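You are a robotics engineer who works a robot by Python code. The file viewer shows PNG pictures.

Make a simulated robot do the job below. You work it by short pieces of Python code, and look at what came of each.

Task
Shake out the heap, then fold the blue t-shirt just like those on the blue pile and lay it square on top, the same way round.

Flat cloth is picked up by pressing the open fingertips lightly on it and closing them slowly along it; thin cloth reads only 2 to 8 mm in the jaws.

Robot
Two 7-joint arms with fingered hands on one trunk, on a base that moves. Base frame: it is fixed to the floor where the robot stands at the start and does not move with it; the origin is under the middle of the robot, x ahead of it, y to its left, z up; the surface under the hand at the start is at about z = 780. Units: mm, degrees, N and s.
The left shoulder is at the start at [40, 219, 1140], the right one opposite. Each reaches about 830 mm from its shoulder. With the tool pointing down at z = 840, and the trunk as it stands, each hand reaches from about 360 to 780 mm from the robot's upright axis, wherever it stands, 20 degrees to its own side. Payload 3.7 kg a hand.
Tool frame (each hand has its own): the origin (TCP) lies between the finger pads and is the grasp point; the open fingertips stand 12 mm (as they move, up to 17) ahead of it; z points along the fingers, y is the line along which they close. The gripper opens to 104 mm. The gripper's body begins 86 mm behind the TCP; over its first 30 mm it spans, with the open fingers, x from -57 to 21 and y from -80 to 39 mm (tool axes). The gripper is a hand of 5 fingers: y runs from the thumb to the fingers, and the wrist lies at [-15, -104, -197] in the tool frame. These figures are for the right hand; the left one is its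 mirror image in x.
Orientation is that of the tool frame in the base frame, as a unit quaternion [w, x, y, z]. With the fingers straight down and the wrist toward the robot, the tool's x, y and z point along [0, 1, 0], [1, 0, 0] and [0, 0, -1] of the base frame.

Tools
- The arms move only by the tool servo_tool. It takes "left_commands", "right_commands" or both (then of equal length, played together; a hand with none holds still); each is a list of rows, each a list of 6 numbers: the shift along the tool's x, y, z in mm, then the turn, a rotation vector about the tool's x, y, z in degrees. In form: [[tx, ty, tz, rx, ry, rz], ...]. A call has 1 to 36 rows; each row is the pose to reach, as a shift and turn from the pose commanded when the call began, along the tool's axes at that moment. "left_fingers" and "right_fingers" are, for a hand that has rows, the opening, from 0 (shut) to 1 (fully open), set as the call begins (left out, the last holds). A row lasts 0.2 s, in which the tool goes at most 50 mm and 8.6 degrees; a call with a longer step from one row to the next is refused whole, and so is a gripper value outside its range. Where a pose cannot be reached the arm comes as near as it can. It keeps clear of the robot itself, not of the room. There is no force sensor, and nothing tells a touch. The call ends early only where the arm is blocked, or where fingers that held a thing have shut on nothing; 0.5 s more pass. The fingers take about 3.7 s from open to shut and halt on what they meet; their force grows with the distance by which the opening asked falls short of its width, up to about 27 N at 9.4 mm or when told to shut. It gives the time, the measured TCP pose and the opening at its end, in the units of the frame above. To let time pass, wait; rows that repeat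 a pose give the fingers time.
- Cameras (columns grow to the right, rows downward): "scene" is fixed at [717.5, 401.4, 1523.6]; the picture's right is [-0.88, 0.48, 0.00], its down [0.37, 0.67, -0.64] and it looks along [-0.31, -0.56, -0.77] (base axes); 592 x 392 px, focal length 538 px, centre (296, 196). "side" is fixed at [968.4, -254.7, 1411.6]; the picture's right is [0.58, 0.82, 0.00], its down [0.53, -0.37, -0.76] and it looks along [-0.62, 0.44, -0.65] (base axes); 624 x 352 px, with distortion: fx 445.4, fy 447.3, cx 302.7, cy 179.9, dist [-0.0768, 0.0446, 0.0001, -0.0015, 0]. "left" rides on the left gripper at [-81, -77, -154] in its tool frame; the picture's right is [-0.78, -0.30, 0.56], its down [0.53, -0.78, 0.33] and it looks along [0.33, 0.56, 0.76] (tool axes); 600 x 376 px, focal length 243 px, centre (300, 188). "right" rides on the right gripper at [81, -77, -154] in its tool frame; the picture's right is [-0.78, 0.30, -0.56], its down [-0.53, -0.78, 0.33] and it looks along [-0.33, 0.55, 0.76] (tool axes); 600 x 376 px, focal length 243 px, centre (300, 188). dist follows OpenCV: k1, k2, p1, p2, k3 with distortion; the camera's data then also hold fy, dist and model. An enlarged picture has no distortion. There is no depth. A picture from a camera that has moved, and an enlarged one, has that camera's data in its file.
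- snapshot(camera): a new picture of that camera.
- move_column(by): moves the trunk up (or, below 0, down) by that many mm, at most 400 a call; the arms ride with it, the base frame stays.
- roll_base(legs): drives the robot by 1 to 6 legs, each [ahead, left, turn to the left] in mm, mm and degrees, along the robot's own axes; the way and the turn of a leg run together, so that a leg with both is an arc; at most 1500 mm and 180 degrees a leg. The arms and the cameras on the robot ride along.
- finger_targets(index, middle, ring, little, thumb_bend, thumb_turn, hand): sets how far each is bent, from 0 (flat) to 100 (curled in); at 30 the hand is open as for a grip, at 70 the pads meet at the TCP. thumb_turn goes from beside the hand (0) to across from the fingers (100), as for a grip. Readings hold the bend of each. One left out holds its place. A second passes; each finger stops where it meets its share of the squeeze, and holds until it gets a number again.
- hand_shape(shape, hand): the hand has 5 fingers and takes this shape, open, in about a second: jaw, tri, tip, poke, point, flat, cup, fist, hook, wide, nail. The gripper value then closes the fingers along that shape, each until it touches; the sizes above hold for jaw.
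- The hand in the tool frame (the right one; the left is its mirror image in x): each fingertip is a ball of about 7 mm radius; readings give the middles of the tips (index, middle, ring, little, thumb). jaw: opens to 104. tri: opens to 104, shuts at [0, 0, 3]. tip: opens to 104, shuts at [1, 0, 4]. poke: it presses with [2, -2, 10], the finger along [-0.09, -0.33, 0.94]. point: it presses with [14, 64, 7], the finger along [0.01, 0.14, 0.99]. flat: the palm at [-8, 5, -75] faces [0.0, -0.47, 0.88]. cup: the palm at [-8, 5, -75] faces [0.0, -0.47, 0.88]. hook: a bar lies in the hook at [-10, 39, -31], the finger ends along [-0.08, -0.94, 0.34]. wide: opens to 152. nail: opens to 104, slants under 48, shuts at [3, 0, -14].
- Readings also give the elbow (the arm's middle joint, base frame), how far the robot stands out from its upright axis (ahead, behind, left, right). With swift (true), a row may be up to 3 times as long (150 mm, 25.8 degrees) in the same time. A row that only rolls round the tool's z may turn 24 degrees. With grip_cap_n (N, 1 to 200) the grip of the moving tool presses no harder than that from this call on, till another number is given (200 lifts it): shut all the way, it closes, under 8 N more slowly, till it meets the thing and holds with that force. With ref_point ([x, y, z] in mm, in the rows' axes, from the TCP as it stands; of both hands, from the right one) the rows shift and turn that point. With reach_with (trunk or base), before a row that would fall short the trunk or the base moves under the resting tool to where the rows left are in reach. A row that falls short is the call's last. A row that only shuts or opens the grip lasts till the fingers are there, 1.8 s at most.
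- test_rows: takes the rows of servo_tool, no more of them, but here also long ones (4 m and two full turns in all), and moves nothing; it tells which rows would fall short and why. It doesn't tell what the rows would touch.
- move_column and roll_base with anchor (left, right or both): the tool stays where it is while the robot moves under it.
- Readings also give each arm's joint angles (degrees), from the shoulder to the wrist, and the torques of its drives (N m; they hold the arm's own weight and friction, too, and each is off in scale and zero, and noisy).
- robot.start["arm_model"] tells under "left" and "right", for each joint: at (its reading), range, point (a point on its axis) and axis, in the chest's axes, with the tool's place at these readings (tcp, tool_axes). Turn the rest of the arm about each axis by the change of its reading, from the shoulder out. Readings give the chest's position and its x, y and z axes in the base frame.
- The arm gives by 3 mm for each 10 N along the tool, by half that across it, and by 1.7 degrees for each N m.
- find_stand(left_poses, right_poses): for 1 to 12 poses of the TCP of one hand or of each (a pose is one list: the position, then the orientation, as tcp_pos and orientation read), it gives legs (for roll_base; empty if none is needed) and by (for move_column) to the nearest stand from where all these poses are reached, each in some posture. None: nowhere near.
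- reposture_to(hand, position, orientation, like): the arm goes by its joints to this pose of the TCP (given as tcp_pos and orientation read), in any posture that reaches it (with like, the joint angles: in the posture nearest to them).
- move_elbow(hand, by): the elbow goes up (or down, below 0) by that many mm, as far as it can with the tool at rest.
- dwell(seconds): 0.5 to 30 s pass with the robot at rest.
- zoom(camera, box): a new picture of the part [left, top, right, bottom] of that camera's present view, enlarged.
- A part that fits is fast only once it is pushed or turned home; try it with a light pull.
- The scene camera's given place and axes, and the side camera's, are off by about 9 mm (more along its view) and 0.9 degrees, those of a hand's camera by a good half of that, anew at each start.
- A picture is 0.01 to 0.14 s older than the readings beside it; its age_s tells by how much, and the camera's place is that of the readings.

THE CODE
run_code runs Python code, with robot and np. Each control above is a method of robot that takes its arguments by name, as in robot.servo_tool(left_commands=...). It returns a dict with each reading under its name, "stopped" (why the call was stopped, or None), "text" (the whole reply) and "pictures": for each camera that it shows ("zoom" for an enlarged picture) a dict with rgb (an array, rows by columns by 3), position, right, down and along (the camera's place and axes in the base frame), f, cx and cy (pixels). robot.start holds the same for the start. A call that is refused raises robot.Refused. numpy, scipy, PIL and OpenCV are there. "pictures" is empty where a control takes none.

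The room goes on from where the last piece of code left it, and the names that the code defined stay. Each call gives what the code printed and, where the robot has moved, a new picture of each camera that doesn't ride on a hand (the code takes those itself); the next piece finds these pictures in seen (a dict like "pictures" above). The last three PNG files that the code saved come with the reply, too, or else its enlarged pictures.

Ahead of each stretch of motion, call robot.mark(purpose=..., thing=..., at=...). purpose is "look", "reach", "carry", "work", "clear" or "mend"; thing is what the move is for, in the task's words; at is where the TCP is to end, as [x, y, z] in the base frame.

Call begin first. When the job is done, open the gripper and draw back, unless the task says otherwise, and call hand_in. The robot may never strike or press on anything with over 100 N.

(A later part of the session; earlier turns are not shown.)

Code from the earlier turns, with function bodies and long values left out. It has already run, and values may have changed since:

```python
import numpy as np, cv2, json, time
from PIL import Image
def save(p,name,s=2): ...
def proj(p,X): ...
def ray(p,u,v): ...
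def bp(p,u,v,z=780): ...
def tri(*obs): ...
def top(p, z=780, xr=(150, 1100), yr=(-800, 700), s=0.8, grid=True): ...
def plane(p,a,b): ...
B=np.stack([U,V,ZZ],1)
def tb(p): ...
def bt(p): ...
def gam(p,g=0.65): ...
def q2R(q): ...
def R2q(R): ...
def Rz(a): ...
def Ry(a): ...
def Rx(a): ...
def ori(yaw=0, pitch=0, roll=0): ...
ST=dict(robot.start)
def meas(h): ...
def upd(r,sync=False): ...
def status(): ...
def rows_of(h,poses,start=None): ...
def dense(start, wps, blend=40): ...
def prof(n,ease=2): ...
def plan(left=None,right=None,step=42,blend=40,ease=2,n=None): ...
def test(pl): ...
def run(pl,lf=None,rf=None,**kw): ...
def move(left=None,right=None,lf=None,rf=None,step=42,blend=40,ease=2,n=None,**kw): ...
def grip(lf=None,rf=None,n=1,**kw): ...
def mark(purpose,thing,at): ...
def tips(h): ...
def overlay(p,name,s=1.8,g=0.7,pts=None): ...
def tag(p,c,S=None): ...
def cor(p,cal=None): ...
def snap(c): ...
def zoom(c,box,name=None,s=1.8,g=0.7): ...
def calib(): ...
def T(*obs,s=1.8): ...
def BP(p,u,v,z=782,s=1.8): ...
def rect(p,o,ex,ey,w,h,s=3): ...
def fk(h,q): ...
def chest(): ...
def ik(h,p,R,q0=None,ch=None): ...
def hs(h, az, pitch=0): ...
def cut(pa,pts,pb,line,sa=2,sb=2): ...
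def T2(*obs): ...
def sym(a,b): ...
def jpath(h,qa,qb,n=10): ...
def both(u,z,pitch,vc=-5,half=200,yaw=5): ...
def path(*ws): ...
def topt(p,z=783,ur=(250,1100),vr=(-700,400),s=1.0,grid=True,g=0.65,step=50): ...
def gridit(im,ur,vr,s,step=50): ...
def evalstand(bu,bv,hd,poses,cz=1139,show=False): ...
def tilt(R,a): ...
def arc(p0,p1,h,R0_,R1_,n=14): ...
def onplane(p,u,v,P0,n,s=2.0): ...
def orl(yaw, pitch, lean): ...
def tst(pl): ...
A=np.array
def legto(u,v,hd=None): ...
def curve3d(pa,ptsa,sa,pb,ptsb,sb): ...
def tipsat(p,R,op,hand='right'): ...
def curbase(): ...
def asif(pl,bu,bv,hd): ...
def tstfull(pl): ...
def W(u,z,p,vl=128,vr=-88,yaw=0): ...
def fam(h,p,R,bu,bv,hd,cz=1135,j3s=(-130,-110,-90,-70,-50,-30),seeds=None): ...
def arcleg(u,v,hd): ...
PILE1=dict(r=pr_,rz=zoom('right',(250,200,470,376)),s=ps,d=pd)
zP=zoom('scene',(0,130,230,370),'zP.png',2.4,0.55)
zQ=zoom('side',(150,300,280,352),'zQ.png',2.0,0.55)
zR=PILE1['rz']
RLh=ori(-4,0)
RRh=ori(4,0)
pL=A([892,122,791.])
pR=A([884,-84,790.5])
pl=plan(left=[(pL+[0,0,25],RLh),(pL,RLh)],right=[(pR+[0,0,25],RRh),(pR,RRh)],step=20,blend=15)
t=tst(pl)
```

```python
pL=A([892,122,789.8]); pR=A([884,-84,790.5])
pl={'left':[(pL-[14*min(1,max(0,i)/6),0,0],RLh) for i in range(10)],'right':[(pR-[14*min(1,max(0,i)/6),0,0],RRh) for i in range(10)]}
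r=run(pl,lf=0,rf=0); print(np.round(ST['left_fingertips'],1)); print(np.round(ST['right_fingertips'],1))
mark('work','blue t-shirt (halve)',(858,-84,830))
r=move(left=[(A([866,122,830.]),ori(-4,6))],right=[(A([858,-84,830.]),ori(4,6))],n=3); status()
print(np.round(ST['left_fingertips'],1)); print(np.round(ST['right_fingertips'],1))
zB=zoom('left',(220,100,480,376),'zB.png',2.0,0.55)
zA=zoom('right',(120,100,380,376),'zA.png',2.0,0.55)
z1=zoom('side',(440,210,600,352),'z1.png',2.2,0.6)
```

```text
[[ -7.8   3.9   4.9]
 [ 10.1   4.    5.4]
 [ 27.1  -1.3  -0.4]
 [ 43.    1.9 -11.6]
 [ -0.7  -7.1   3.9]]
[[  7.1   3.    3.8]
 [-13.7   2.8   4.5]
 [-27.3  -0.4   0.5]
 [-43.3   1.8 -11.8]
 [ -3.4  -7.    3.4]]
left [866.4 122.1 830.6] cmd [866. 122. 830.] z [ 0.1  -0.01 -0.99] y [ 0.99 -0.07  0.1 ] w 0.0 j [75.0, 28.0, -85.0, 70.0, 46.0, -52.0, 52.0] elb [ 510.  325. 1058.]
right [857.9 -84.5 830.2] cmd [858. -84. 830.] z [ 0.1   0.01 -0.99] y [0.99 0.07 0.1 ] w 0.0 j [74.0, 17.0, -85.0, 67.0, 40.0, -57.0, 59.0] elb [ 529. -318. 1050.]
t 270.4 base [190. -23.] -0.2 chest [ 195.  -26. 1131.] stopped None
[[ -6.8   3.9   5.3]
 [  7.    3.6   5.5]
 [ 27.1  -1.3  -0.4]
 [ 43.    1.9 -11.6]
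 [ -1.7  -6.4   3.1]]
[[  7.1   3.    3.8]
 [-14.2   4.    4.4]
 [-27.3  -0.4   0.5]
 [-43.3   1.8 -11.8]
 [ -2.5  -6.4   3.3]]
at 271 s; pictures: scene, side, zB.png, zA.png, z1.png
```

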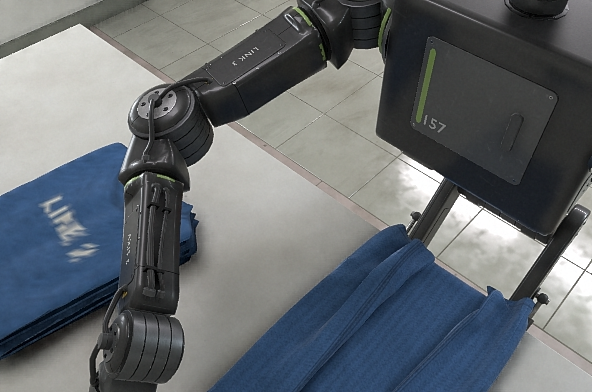

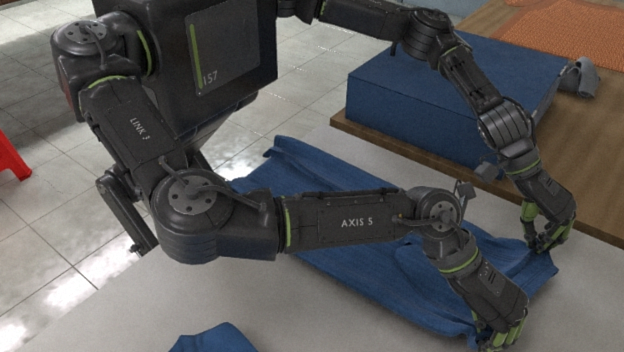

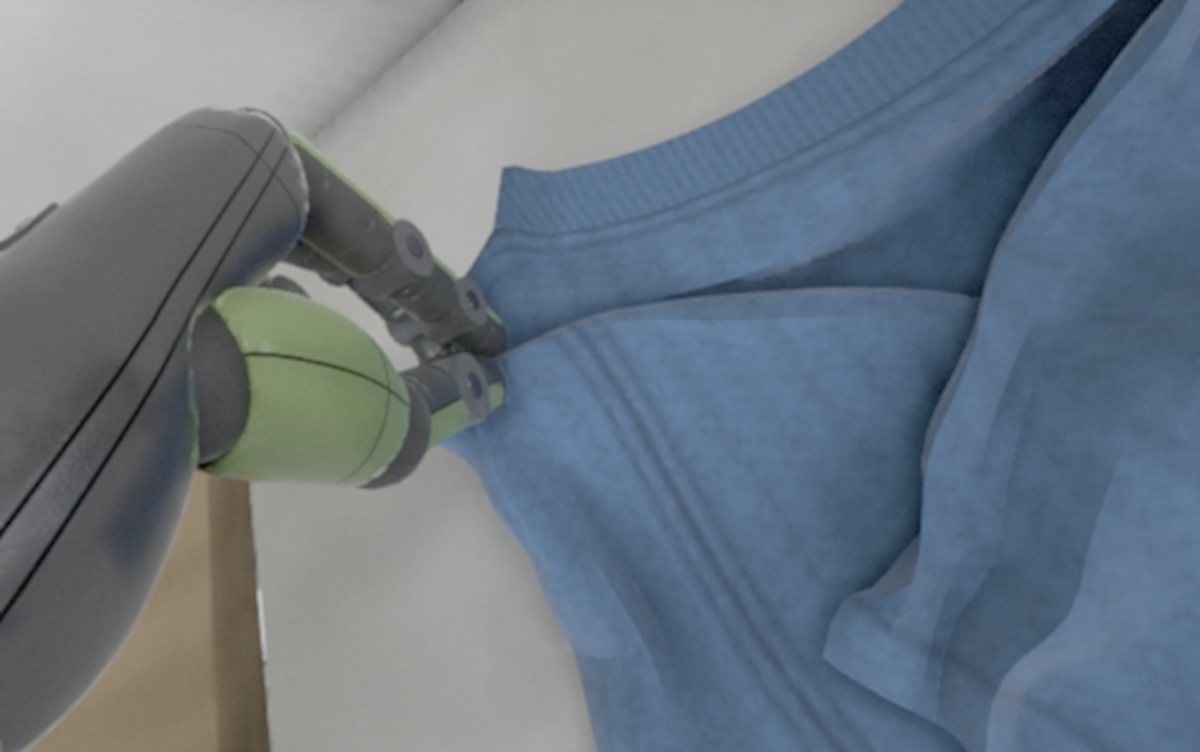

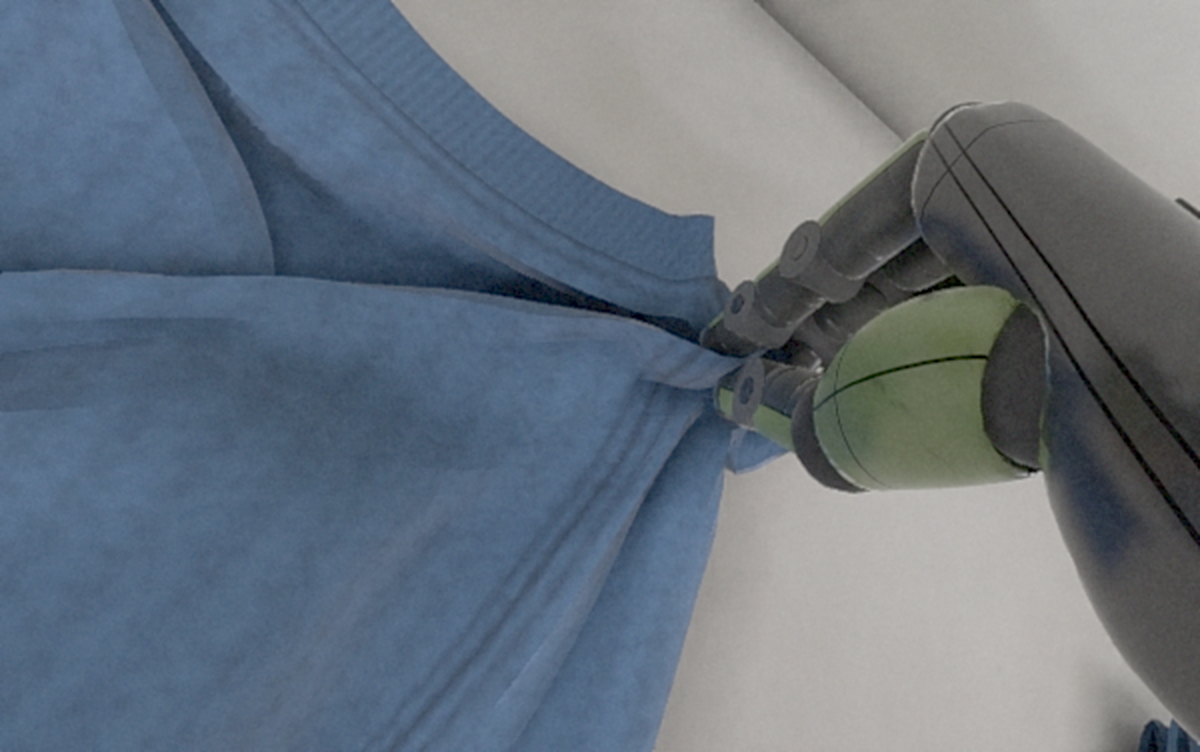

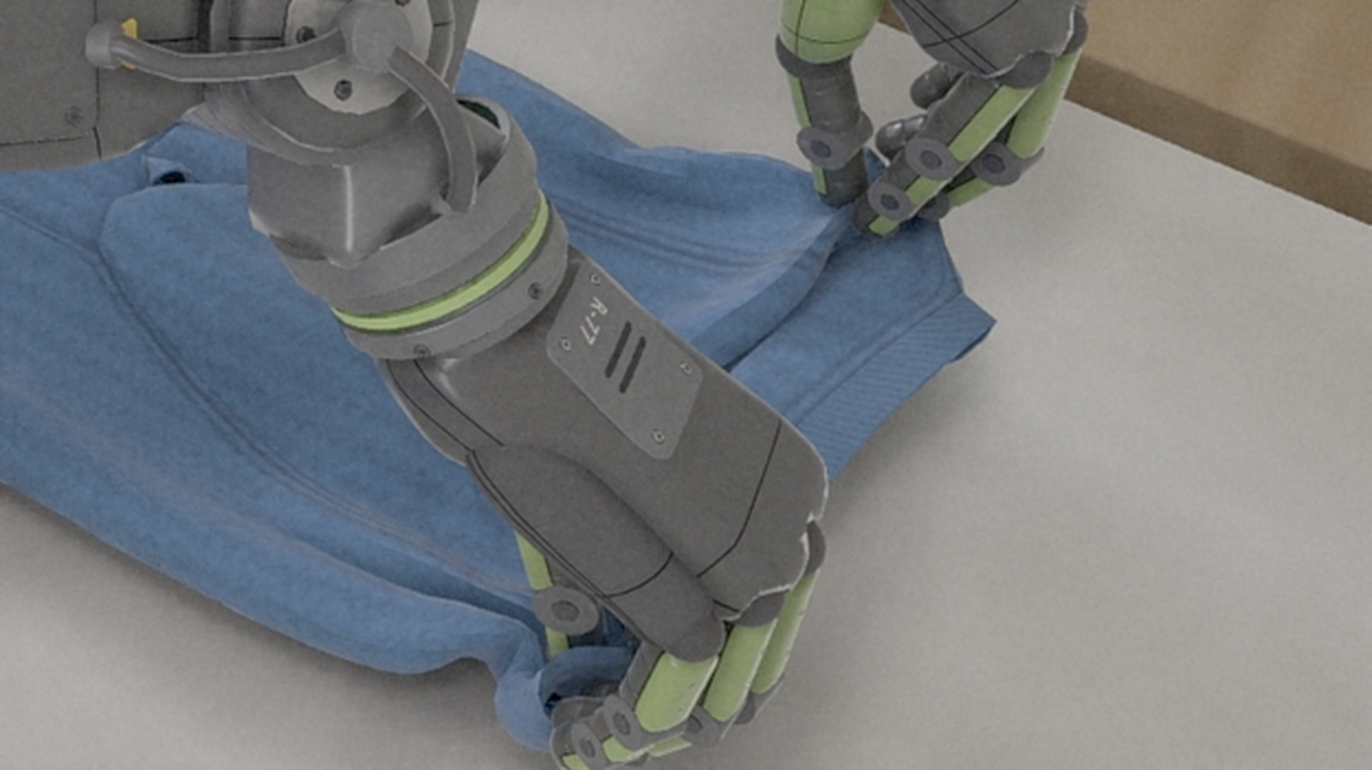

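```python
T2((zB,507,168,2.0),(z1,995,320,2.2))
T2((zB,497,232,2.0),(z1,962,290,2.2))
pl_=snap('left'); pr_=snap('right')
a=np.hstack([cv2.resize(gam(pl_,0.6),None,fx=1.6,fy=1.6),cv2.resize(gam(pr_,0.6),None,fx=1.6,fy=1.6)])
Image.fromarray(a).save('h.png')
z2=zoom('side',(520,225,575,275),'z2.png',2.0,0.5)
z3=zoom('side',(465,305,535,352),'z3.png',2.0,0.5)
```

```text
[904.4  82.7 842.3] [[-1.2, -0.3], [-1.0, 0.6]]
[893.9  96.1 835.3] [[-1.5, -0.4], [-1.2, 0.7]]
at 271 s; pictures: h.png, z2.png, z3.png
```

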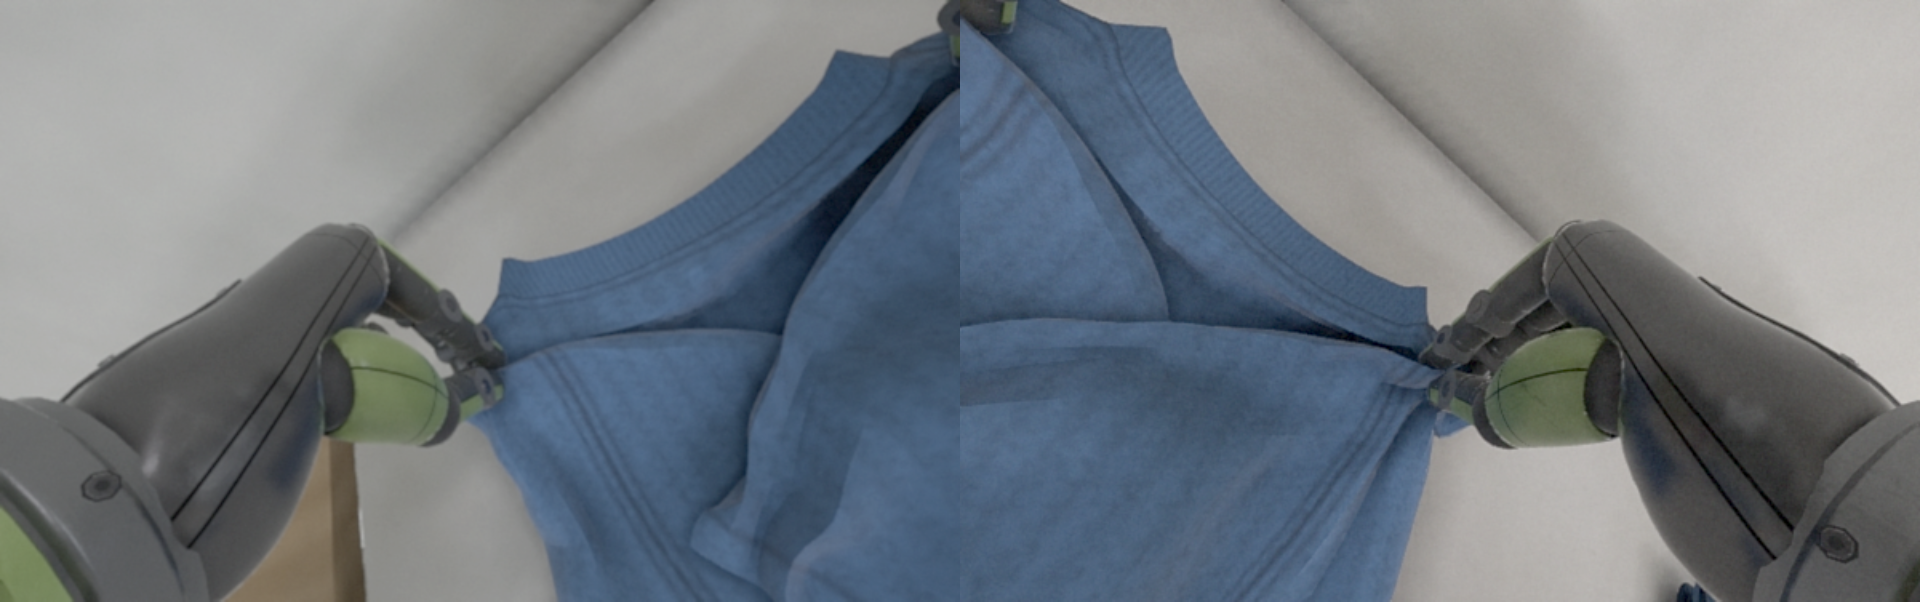

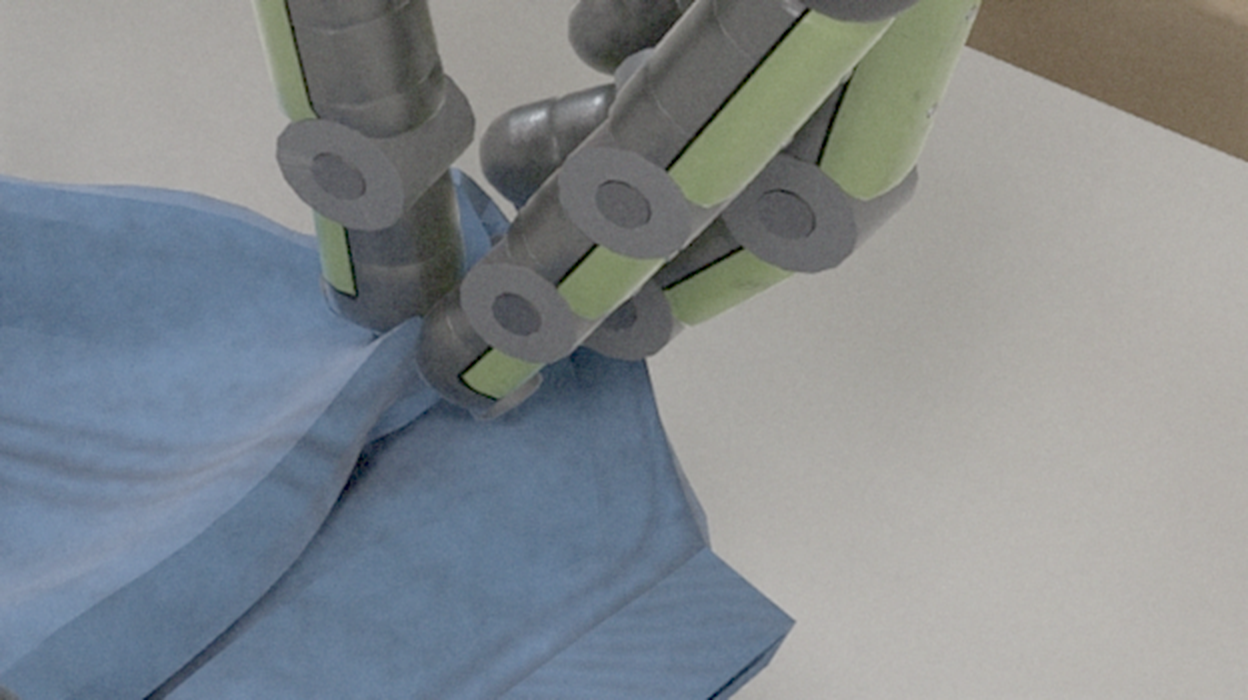

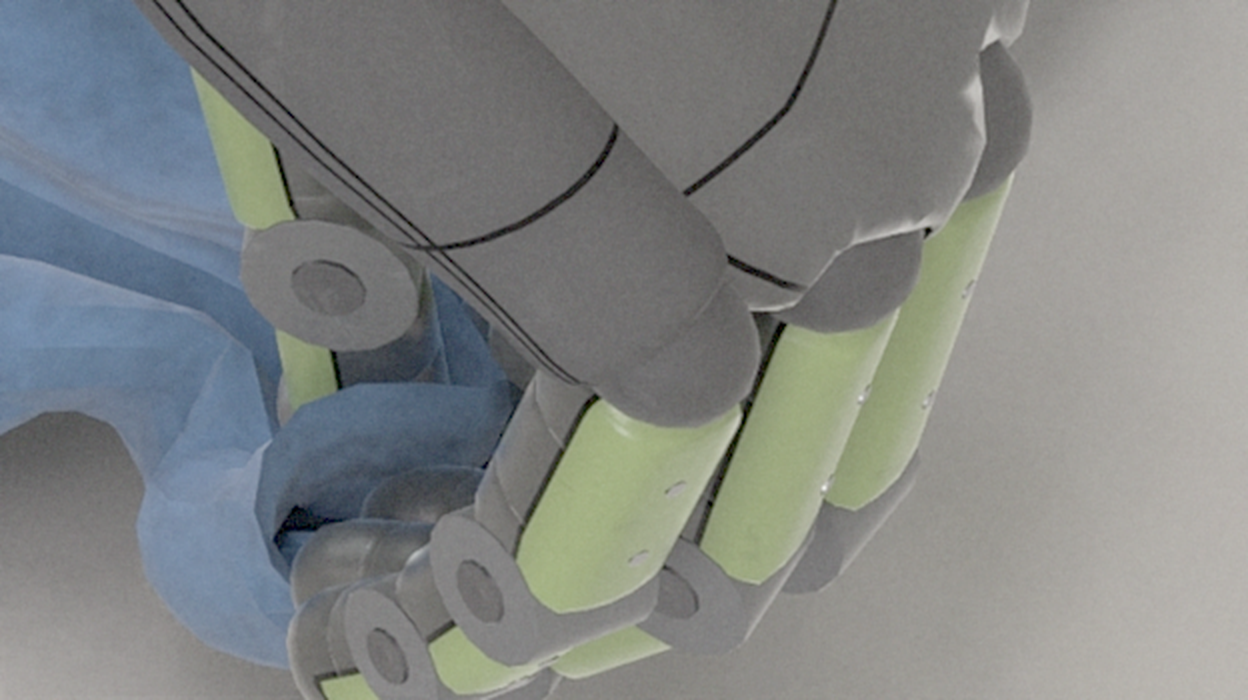

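```python
T2((pl_,837,50,1.6),(pr_,466,287,1.6))
T2((pl_,504,259,1.6),(pr_,208,27,1.6))
T2((pl_,891,58,1.6),(pr_,466,325,1.6))
T2((pl_,781,334,1.6),(pr_,208,318,1.6))
zA=zoom('right',(255,170,345,280),'zA.png',2.0,0.5)
zB=zoom('left',(500,0,600,80),'zB.png',2.0,0.5)
```

```text
[879.7 -53.1 845.2] [[-0.1, -0.3], [-0.2, 0.2]]
[888.2  78.2 858.8] [[-0.3, -0.6], [-0.6, 0.5]]
[873.1 -66.1 831.9] [[0.2, 0.4], [0.3, -0.2]]
[816.7  17.9 822.4] [[0.5, 0.8], [0.8, -0.6]]
at 271 s; pictures: zA.png, zB.png
```

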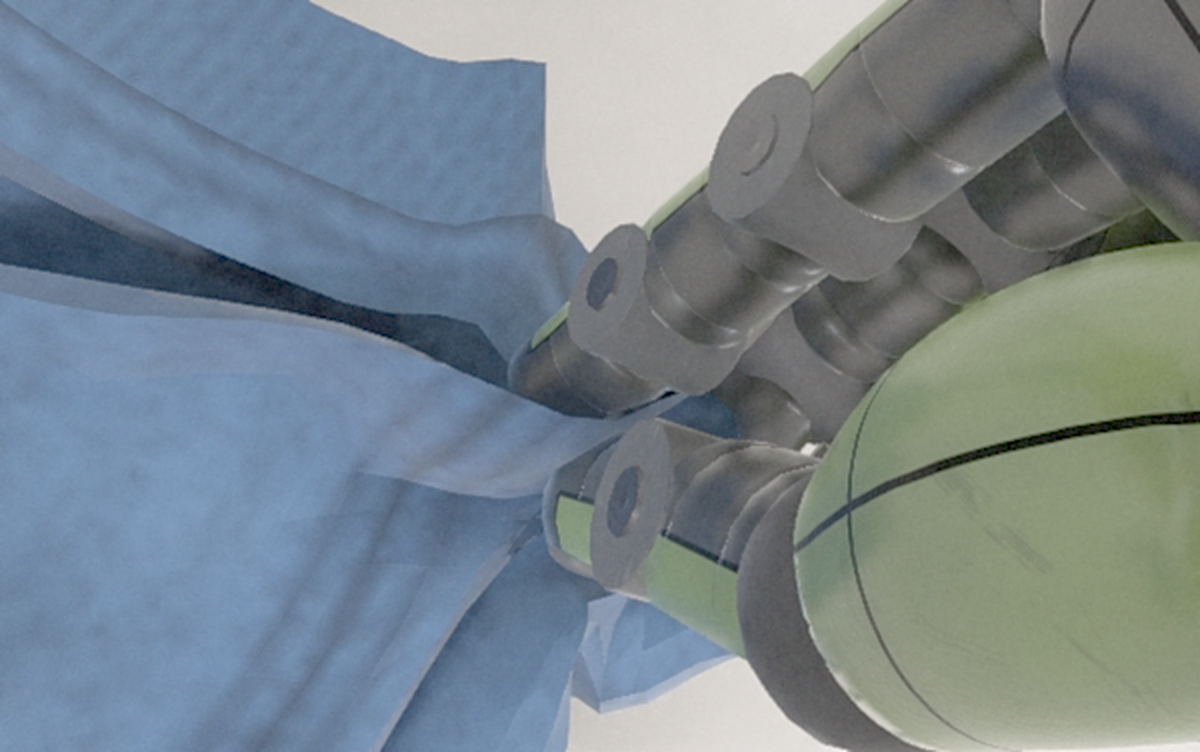

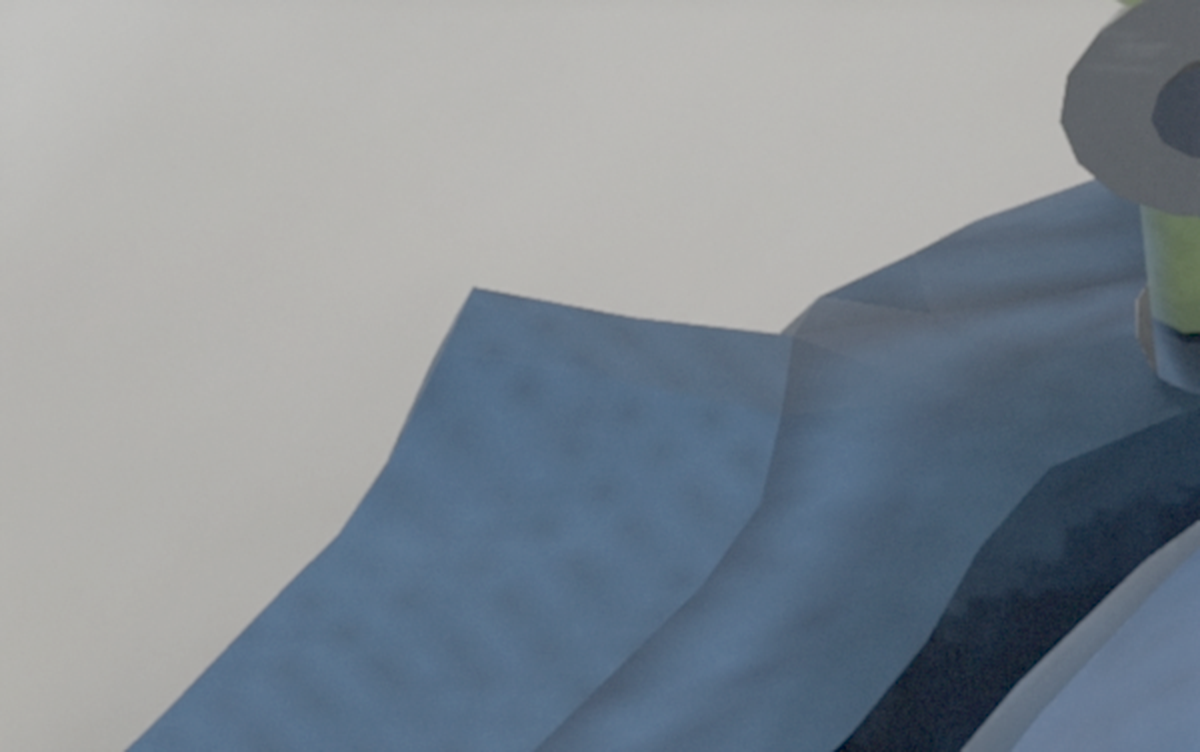

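```python
for u,z,p,bu in [(810,875,28,190),(800,875,35,190),(420,875,30,-190),(340,850,50,-190),(275,805,72,-190)]:
    for o in fam('left',A([u,122,z],float),ori(-4,p),bu,-23,0,cz=1132,j3s=(-95,-85,-70)): print(u,z,p,o)
def H(u,z,p,du=8,vl=122,vr=-84,yaw=4): return {'left':(A([u+du/2,vl,z],float),ori(-yaw,p)),'right':(A([u-du/2,vr,z],float),ori(yaw,p))}
pl=plan(**path(H(845,862,16),H(805,878,30)),step=25,blend=30); print(tst(pl))
seq=[H(805,878,30),H(720,850,50),H(655,805,72),H(675,785,72),H(700,900,55),H(760,1150,35)]
print([l[:330] for l in tstfull(path(*seq)).split('\n') if 'fingertips' not in l])
```

```text
810 875 28 ([75, 41, -95, 101, 8, -55, 88], 0, [473, 391, 1067])
810 875 28 ([68, 41, -85, 101, 8, -56, 81], 0, [464, 391, 1040])
810 875 28 ([57, 40, -70, 101, 7, -57, 70], 0, [449, 383, 998])
800 875 35 ([71, 43, -95, 104, -5, -58, 95], 0, [462, 397, 1052])
800 875 35 ([63, 43, -85, 104, -6, -57, 88], 0, [451, 397, 1025])
800 875 35 ([52, 41, -70, 104, -6, -56, 77], 0, [433, 390, 984])
420 875 30 ([74, 43, -95, 104, 4, -57, 90], 0, [87, 396, 1062])
420 875 30 ([66, 43, -85, 104, 3, -57, 83], 0, [77, 396, 1035])
420 875 30 ([55, 41, -70, 104, 3, -58, 72], 0, [61, 388, 993])
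340 850 50 ([53, 47, -95, 115, -40, -70, 107], 0, [34, 415, 994])
340 850 50 ([45, 47, -85, 115, -42, -67, 102], 0, [15, 415, 971])
340 850 50 ([33, 45, -70, 115, -44, -60, 94], 0, [-15, 408, 938])
275 805 72 ([33, 42, -95, 100, -81, -84, 123], 0, [-14, 391, 922])
275 805 72 ([26, 42, -85, 100, -85, -78, 122], 0, [-39, 391, 908])
275 805 72 ([15, 40, -70, 100, -92, -69, 122], 0, [-78, 384, 887])
every row is in reach
['every row is in reach']
at 271 s; pictures: scene, side
```

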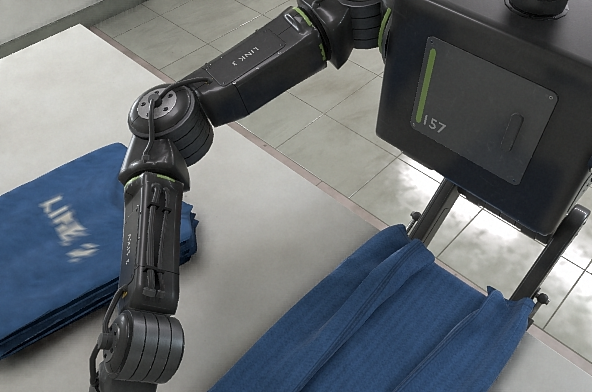

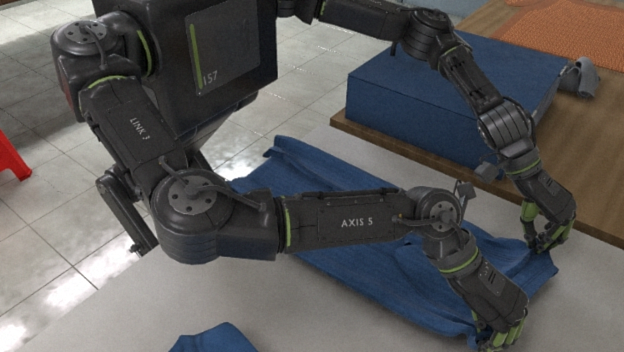

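```python
mark('work','blue t-shirt (halve)',(620,19,878))
r=run(pl); status()
if bt(ST['left_elbow'])[2]>1010:
    r=robot.roll_base(legs=[[-190,0,0]]); upd(r,True); status()
    pl_=snap('left'); pr_=snap('right')
    a=np.hstack([cv2.resize(gam(pl_,0.6),None,fx=1.6,fy=1.6),cv2.resize(gam(pr_,0.6),None,fx=1.6,fy=1.6)])
    Image.fromarray(a).save('h.png')
    z1=zoom('side',(250,130,560,352),'z1.png',2.2,0.6)
```

```text
left [809.5 121.9 878.7] cmd [809. 122. 878.] z [ 0.5  -0.04 -0.86] y [ 0.86 -0.06  0.5 ] w 0.0 j [66.0, 43.0, -83.0, 103.0, 4.0, -57.0, 81.0] elb [ 458.  392. 1032.]
right [800.3 -84.7 878.1] cmd [801. -84. 878.] z [ 0.5   0.03 -0.87] y [0.87 0.06 0.5 ] w 0.0 j [68.0, 29.0, -87.0, 100.0, 3.0, -67.0, 85.0] elb [ 498. -382. 1028.]
t 273.0 base [190. -23.] -0.2 chest [ 194.  -26. 1132.] stopped None
left [620.8 122.6 878.3] cmd [620.8 122.6 878.3] z [ 0.5  -0.04 -0.86] y [ 0.86 -0.06  0.5 ] w 0.0 j [66.0, 43.0, -83.0, 103.0, 4.0, -57.0, 81.0] elb [ 268.  392. 1032.]
right [611.8 -84.8 878.3] cmd [611.8 -84.8 878.3] z [ 0.5   0.03 -0.87] y [0.87 0.06 0.5 ] w 0.0 j [68.0, 29.0, -87.0, 100.0, 3.0, -67.0, 85.0] elb [ 309. -382. 1028.]
t 275.2 base [  4. -27.] -0.3 chest [   5.  -26. 1132.] stopped None
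at 276 s; pictures: scene, side, h.png, z1.png
```

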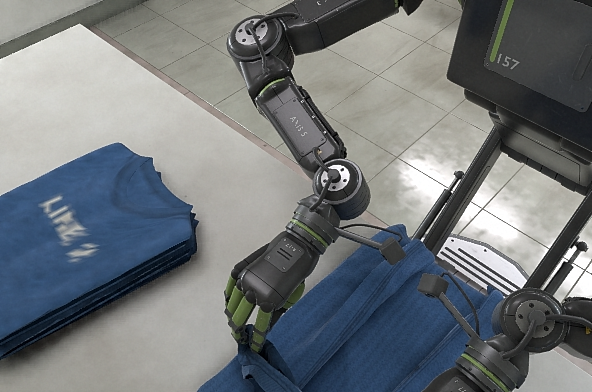

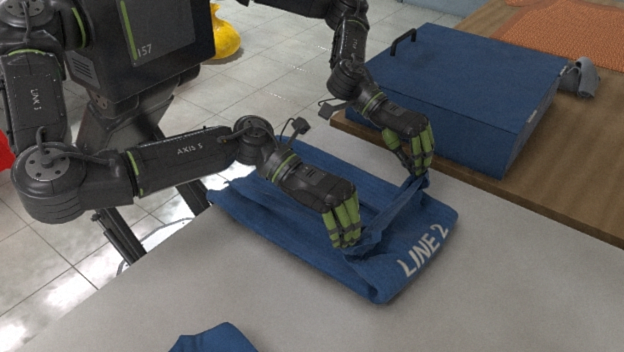

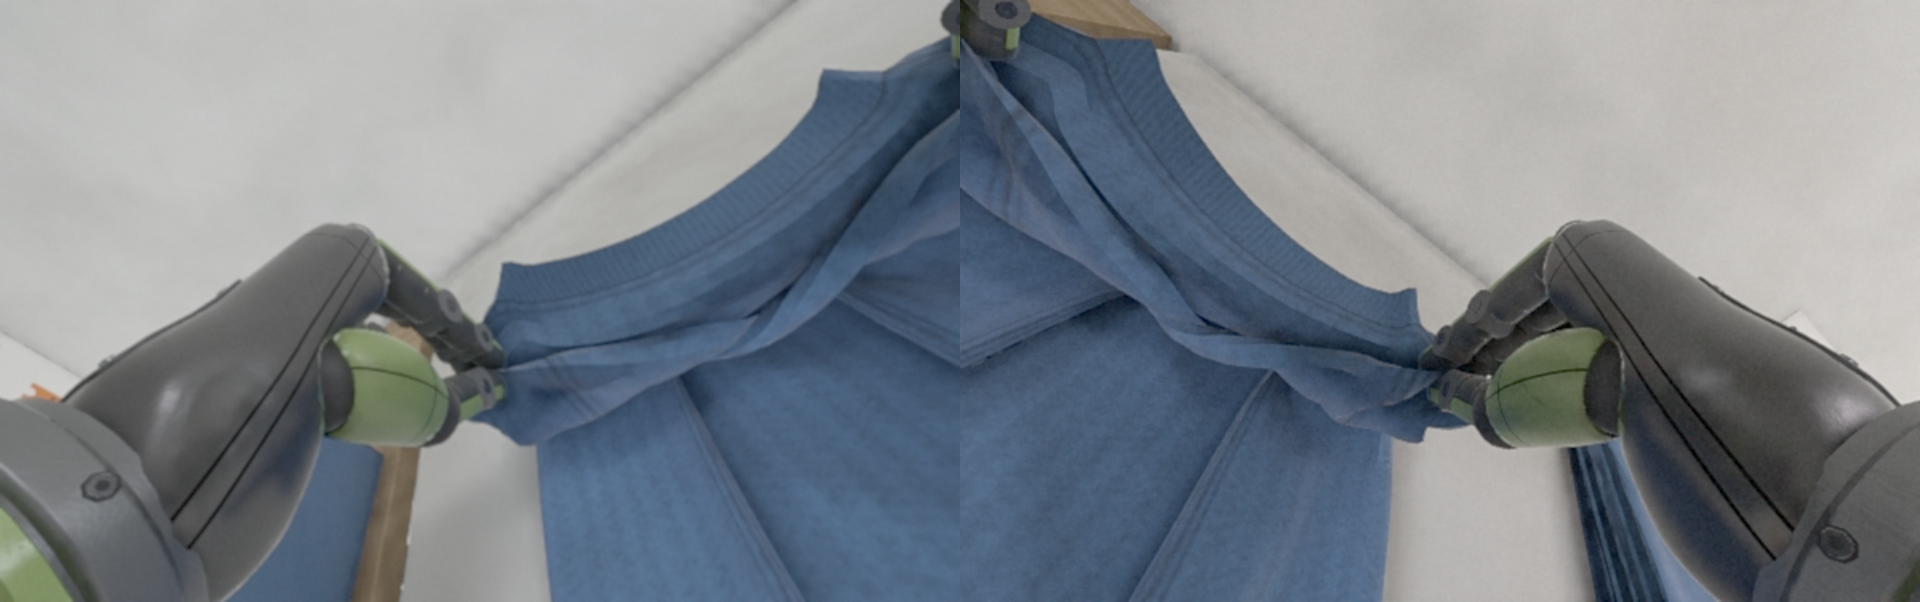

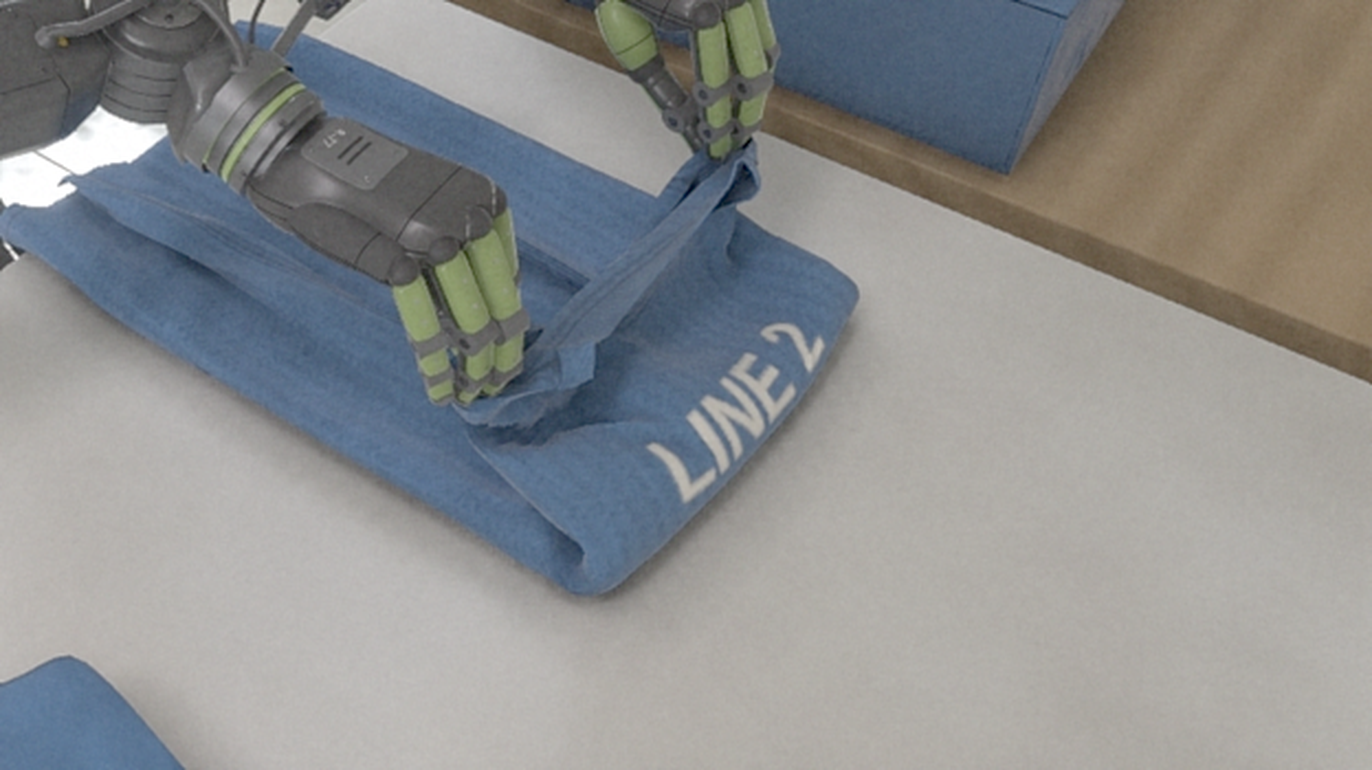

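```python
mark('work','blue t-shirt (halve)',(420,19,878))
r=robot.roll_base(legs=[[-200,0,0]]); upd(r,True); status()
pl_=snap('left'); pr_=snap('right'); pd=snap('side'); ps=snap('scene')
a=np.hstack([cv2.resize(gam(pl_,0.6),None,fx=1.6,fy=1.6),cv2.resize(gam(pr_,0.6),None,fx=1.6,fy=1.6)])
Image.fromarray(a).save('h.png')
z1=zoom('side',(180,110,450,310),'z1.png',2.2,0.6)
k5=dict(ur=(170,720),vr=(-200,230),s=2,z=795,step=25)
Image.fromarray(np.hstack([np.array(topt(p,**k5)) for p in (z1,ps)])).save('t.png')
```

```text
left [419.6 123.  878.3] cmd [419.6 123.  878.3] z [ 0.5  -0.04 -0.86] y [ 0.86 -0.06  0.5 ] w 0.0 j [66.0, 43.0, -83.0, 103.0, 4.0, -57.0, 81.0] elb [  68.  392. 1032.]
right [410.8 -84.2 878.2] cmd [410.8 -84.2 878.2] z [ 0.5   0.03 -0.87] y [0.87 0.06 0.5 ] w 0.0 j [68.0, 29.0, -87.0, 100.0, 3.0, -67.0, 85.0] elb [ 108. -381. 1028.]
t 278.8 base [-198.  -25.] -0.1 chest [-196.  -25. 1132.] stopped None
at 279 s; pictures: scene, side, h.png, z1.png, t.png
```

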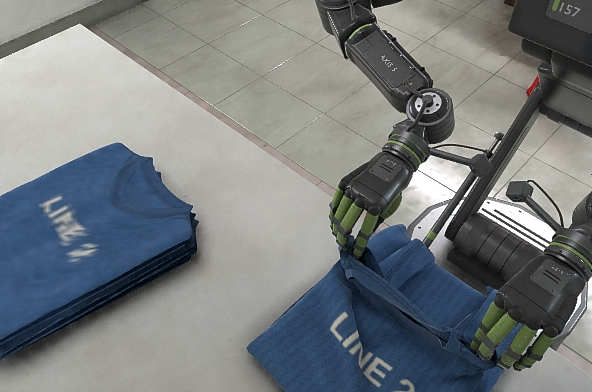

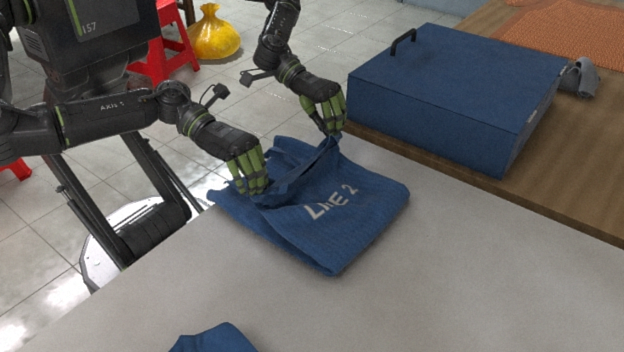

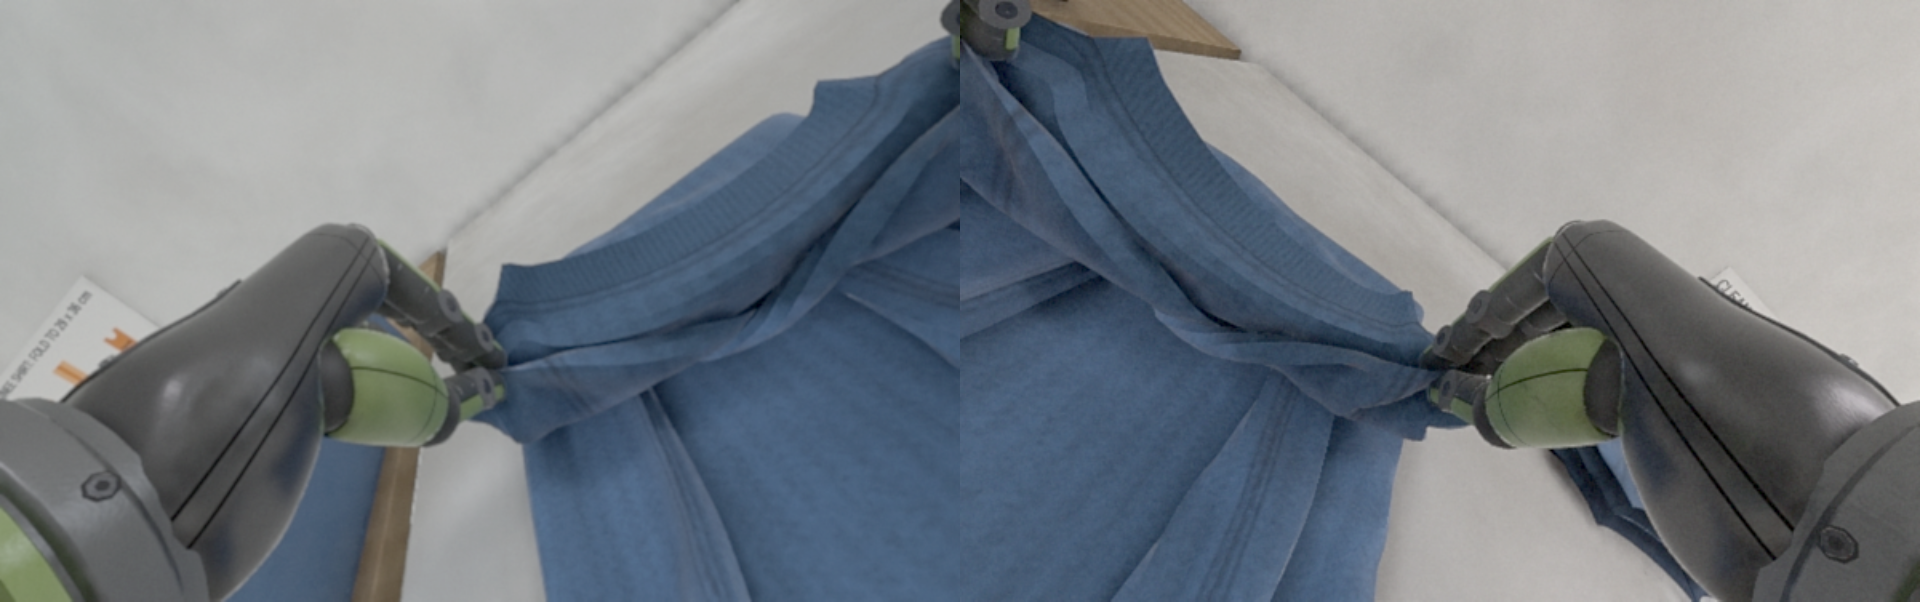

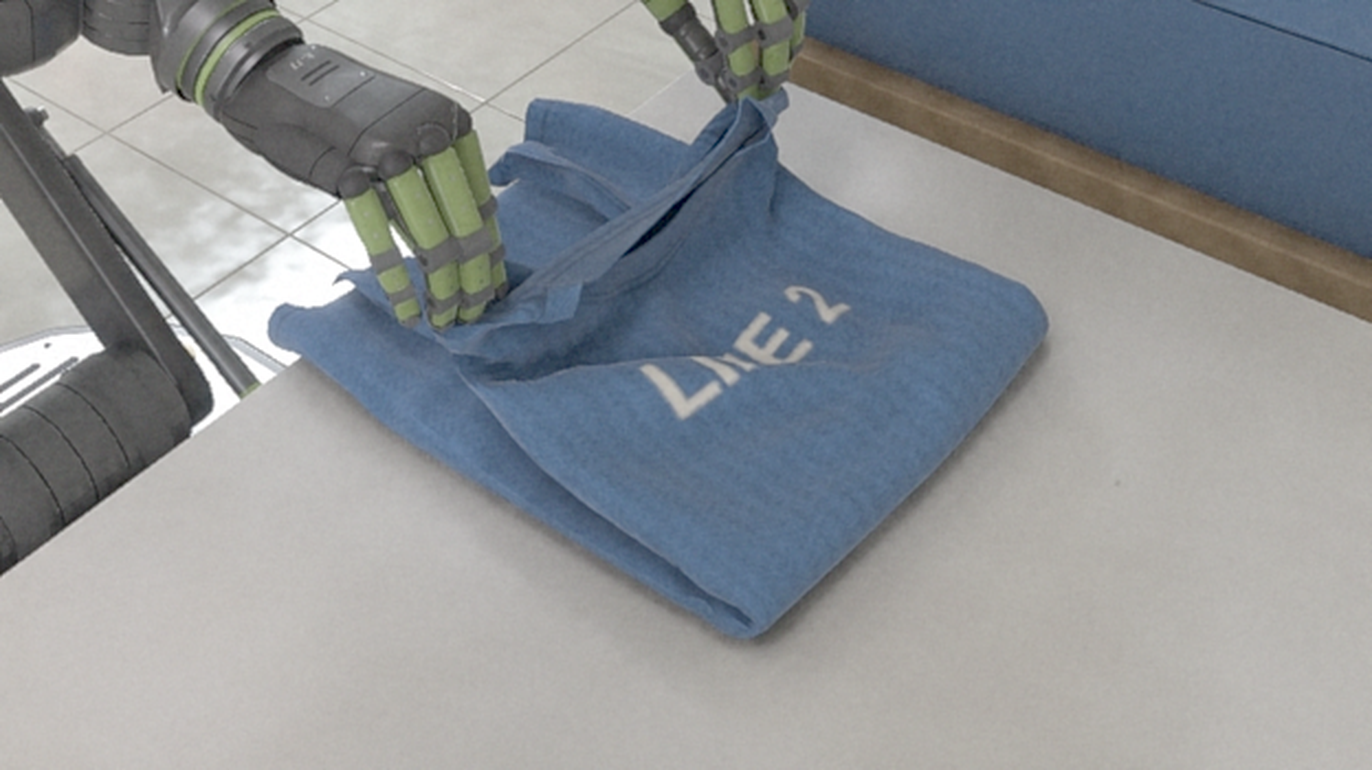

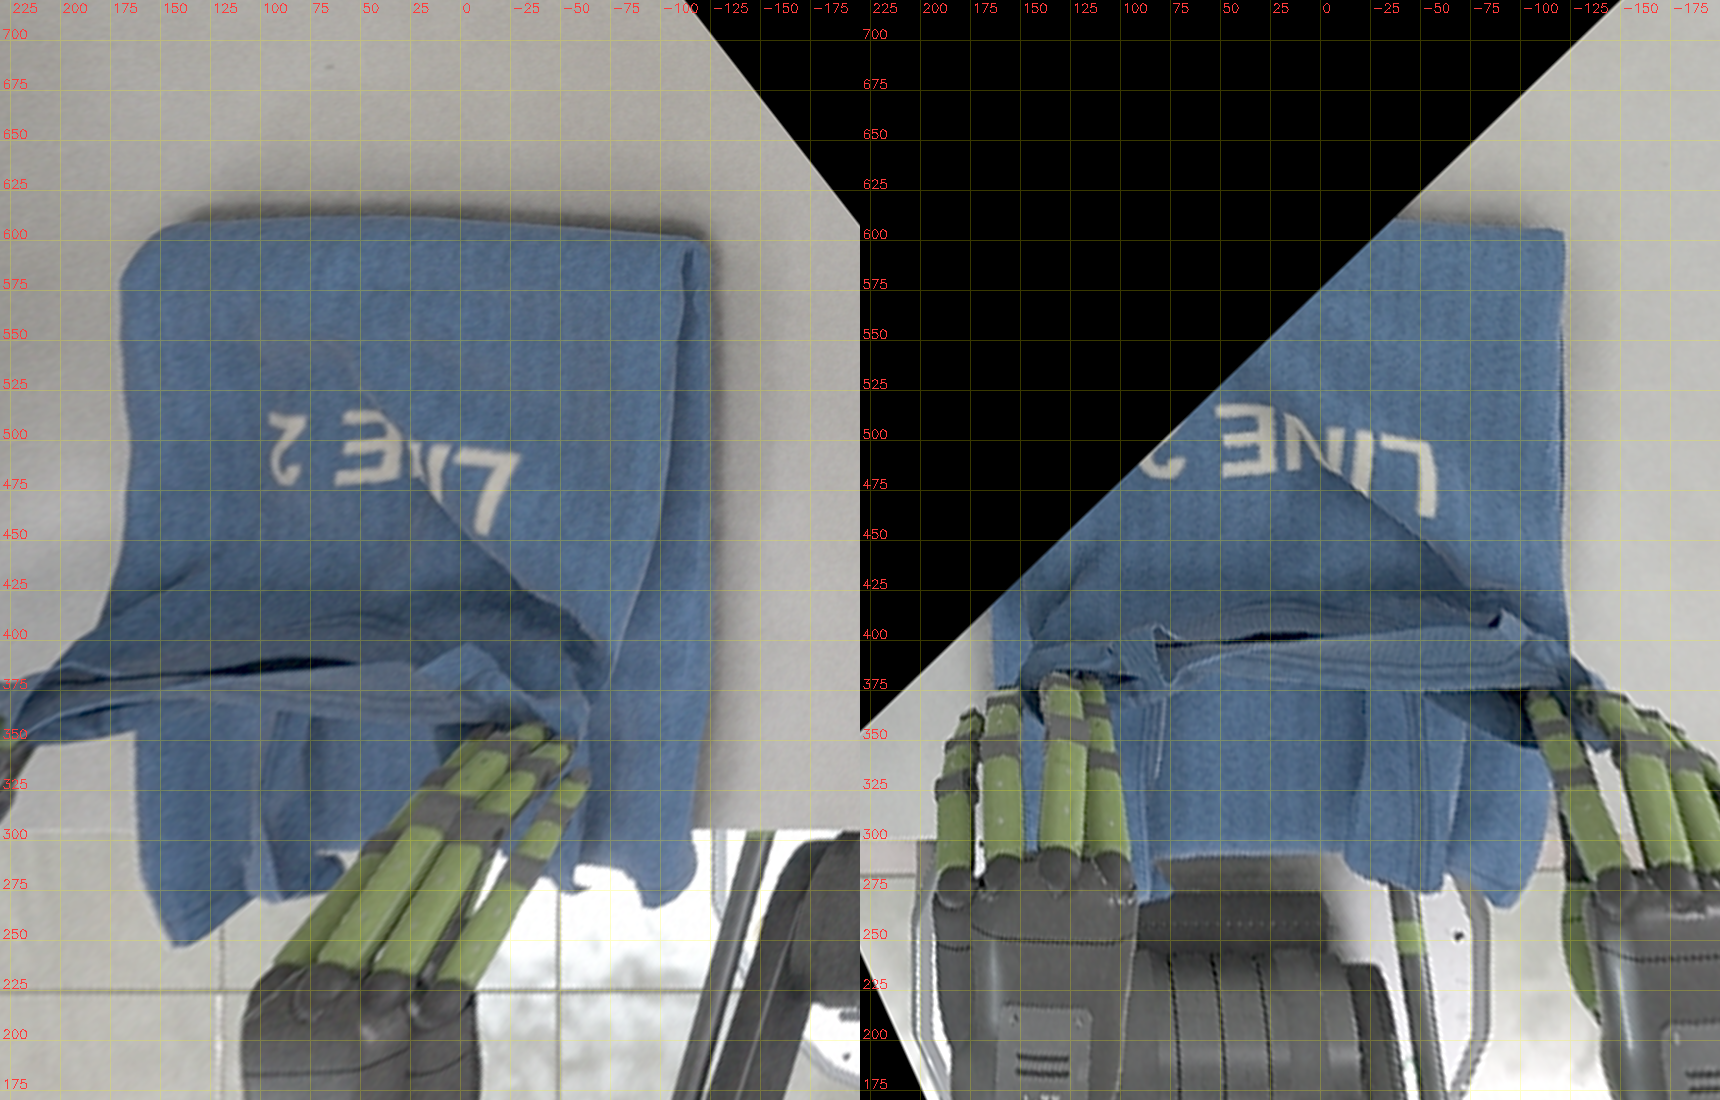

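```python
import inspect
status()
```

```text
left [419.6 123.  878.3] cmd [419.6 123.  878.3] z [ 0.5  -0.04 -0.86] y [ 0.86 -0.06  0.5 ] w 0.0 j [66.0, 43.0, -83.0, 103.0, 4.0, -57.0, 81.0] elb [  68.  392. 1032.]
right [410.8 -84.2 878.2] cmd [410.8 -84.2 878.2] z [ 0.5   0.03 -0.87] y [0.87 0.06 0.5 ] w 0.0 j [68.0, 29.0, -87.0, 100.0, 3.0, -67.0, 85.0] elb [ 108. -381. 1028.]
t 278.8 base [-198.  -25.] -0.1 chest [-196.  -25. 1132.] stopped None
at 279 s; pictures: none, as the robot has not moved
```

```python
ps=snap('scene'); pd_=snap('side'); pl_=snap('left'); pr_=snap('right')
save(np.hstack([cv2.resize(gam(ps,0.7),None,fx=1.5,fy=1.5)]),'a',1.2)
save(gam(pd_,0.7),'b',1.8)
save(np.hstack([gam(pl_,0.7),gam(pr_,0.7)]),'c',1.4)
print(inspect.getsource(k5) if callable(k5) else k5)
```

```text
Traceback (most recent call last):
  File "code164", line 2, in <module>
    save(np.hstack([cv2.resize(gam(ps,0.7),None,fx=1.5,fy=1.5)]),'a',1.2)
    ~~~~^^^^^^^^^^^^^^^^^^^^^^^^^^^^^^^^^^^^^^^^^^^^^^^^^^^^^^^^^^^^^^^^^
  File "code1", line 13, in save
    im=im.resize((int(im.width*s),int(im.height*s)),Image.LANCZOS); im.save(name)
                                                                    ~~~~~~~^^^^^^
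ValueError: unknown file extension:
at 279 s; pictures: none, as the robot has not moved
```

```python
save(gam(ps,0.7),'a.png',1.8)
save(gam(pd_,0.7),'b.png',1.8)
save(np.hstack([gam(pl_,0.7),gam(pr_,0.7)]),'c.png',1.4)
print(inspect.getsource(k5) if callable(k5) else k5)
```

```text
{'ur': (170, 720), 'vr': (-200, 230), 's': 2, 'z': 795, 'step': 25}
at 279 s; pictures: a.png, b.png, c.png
```

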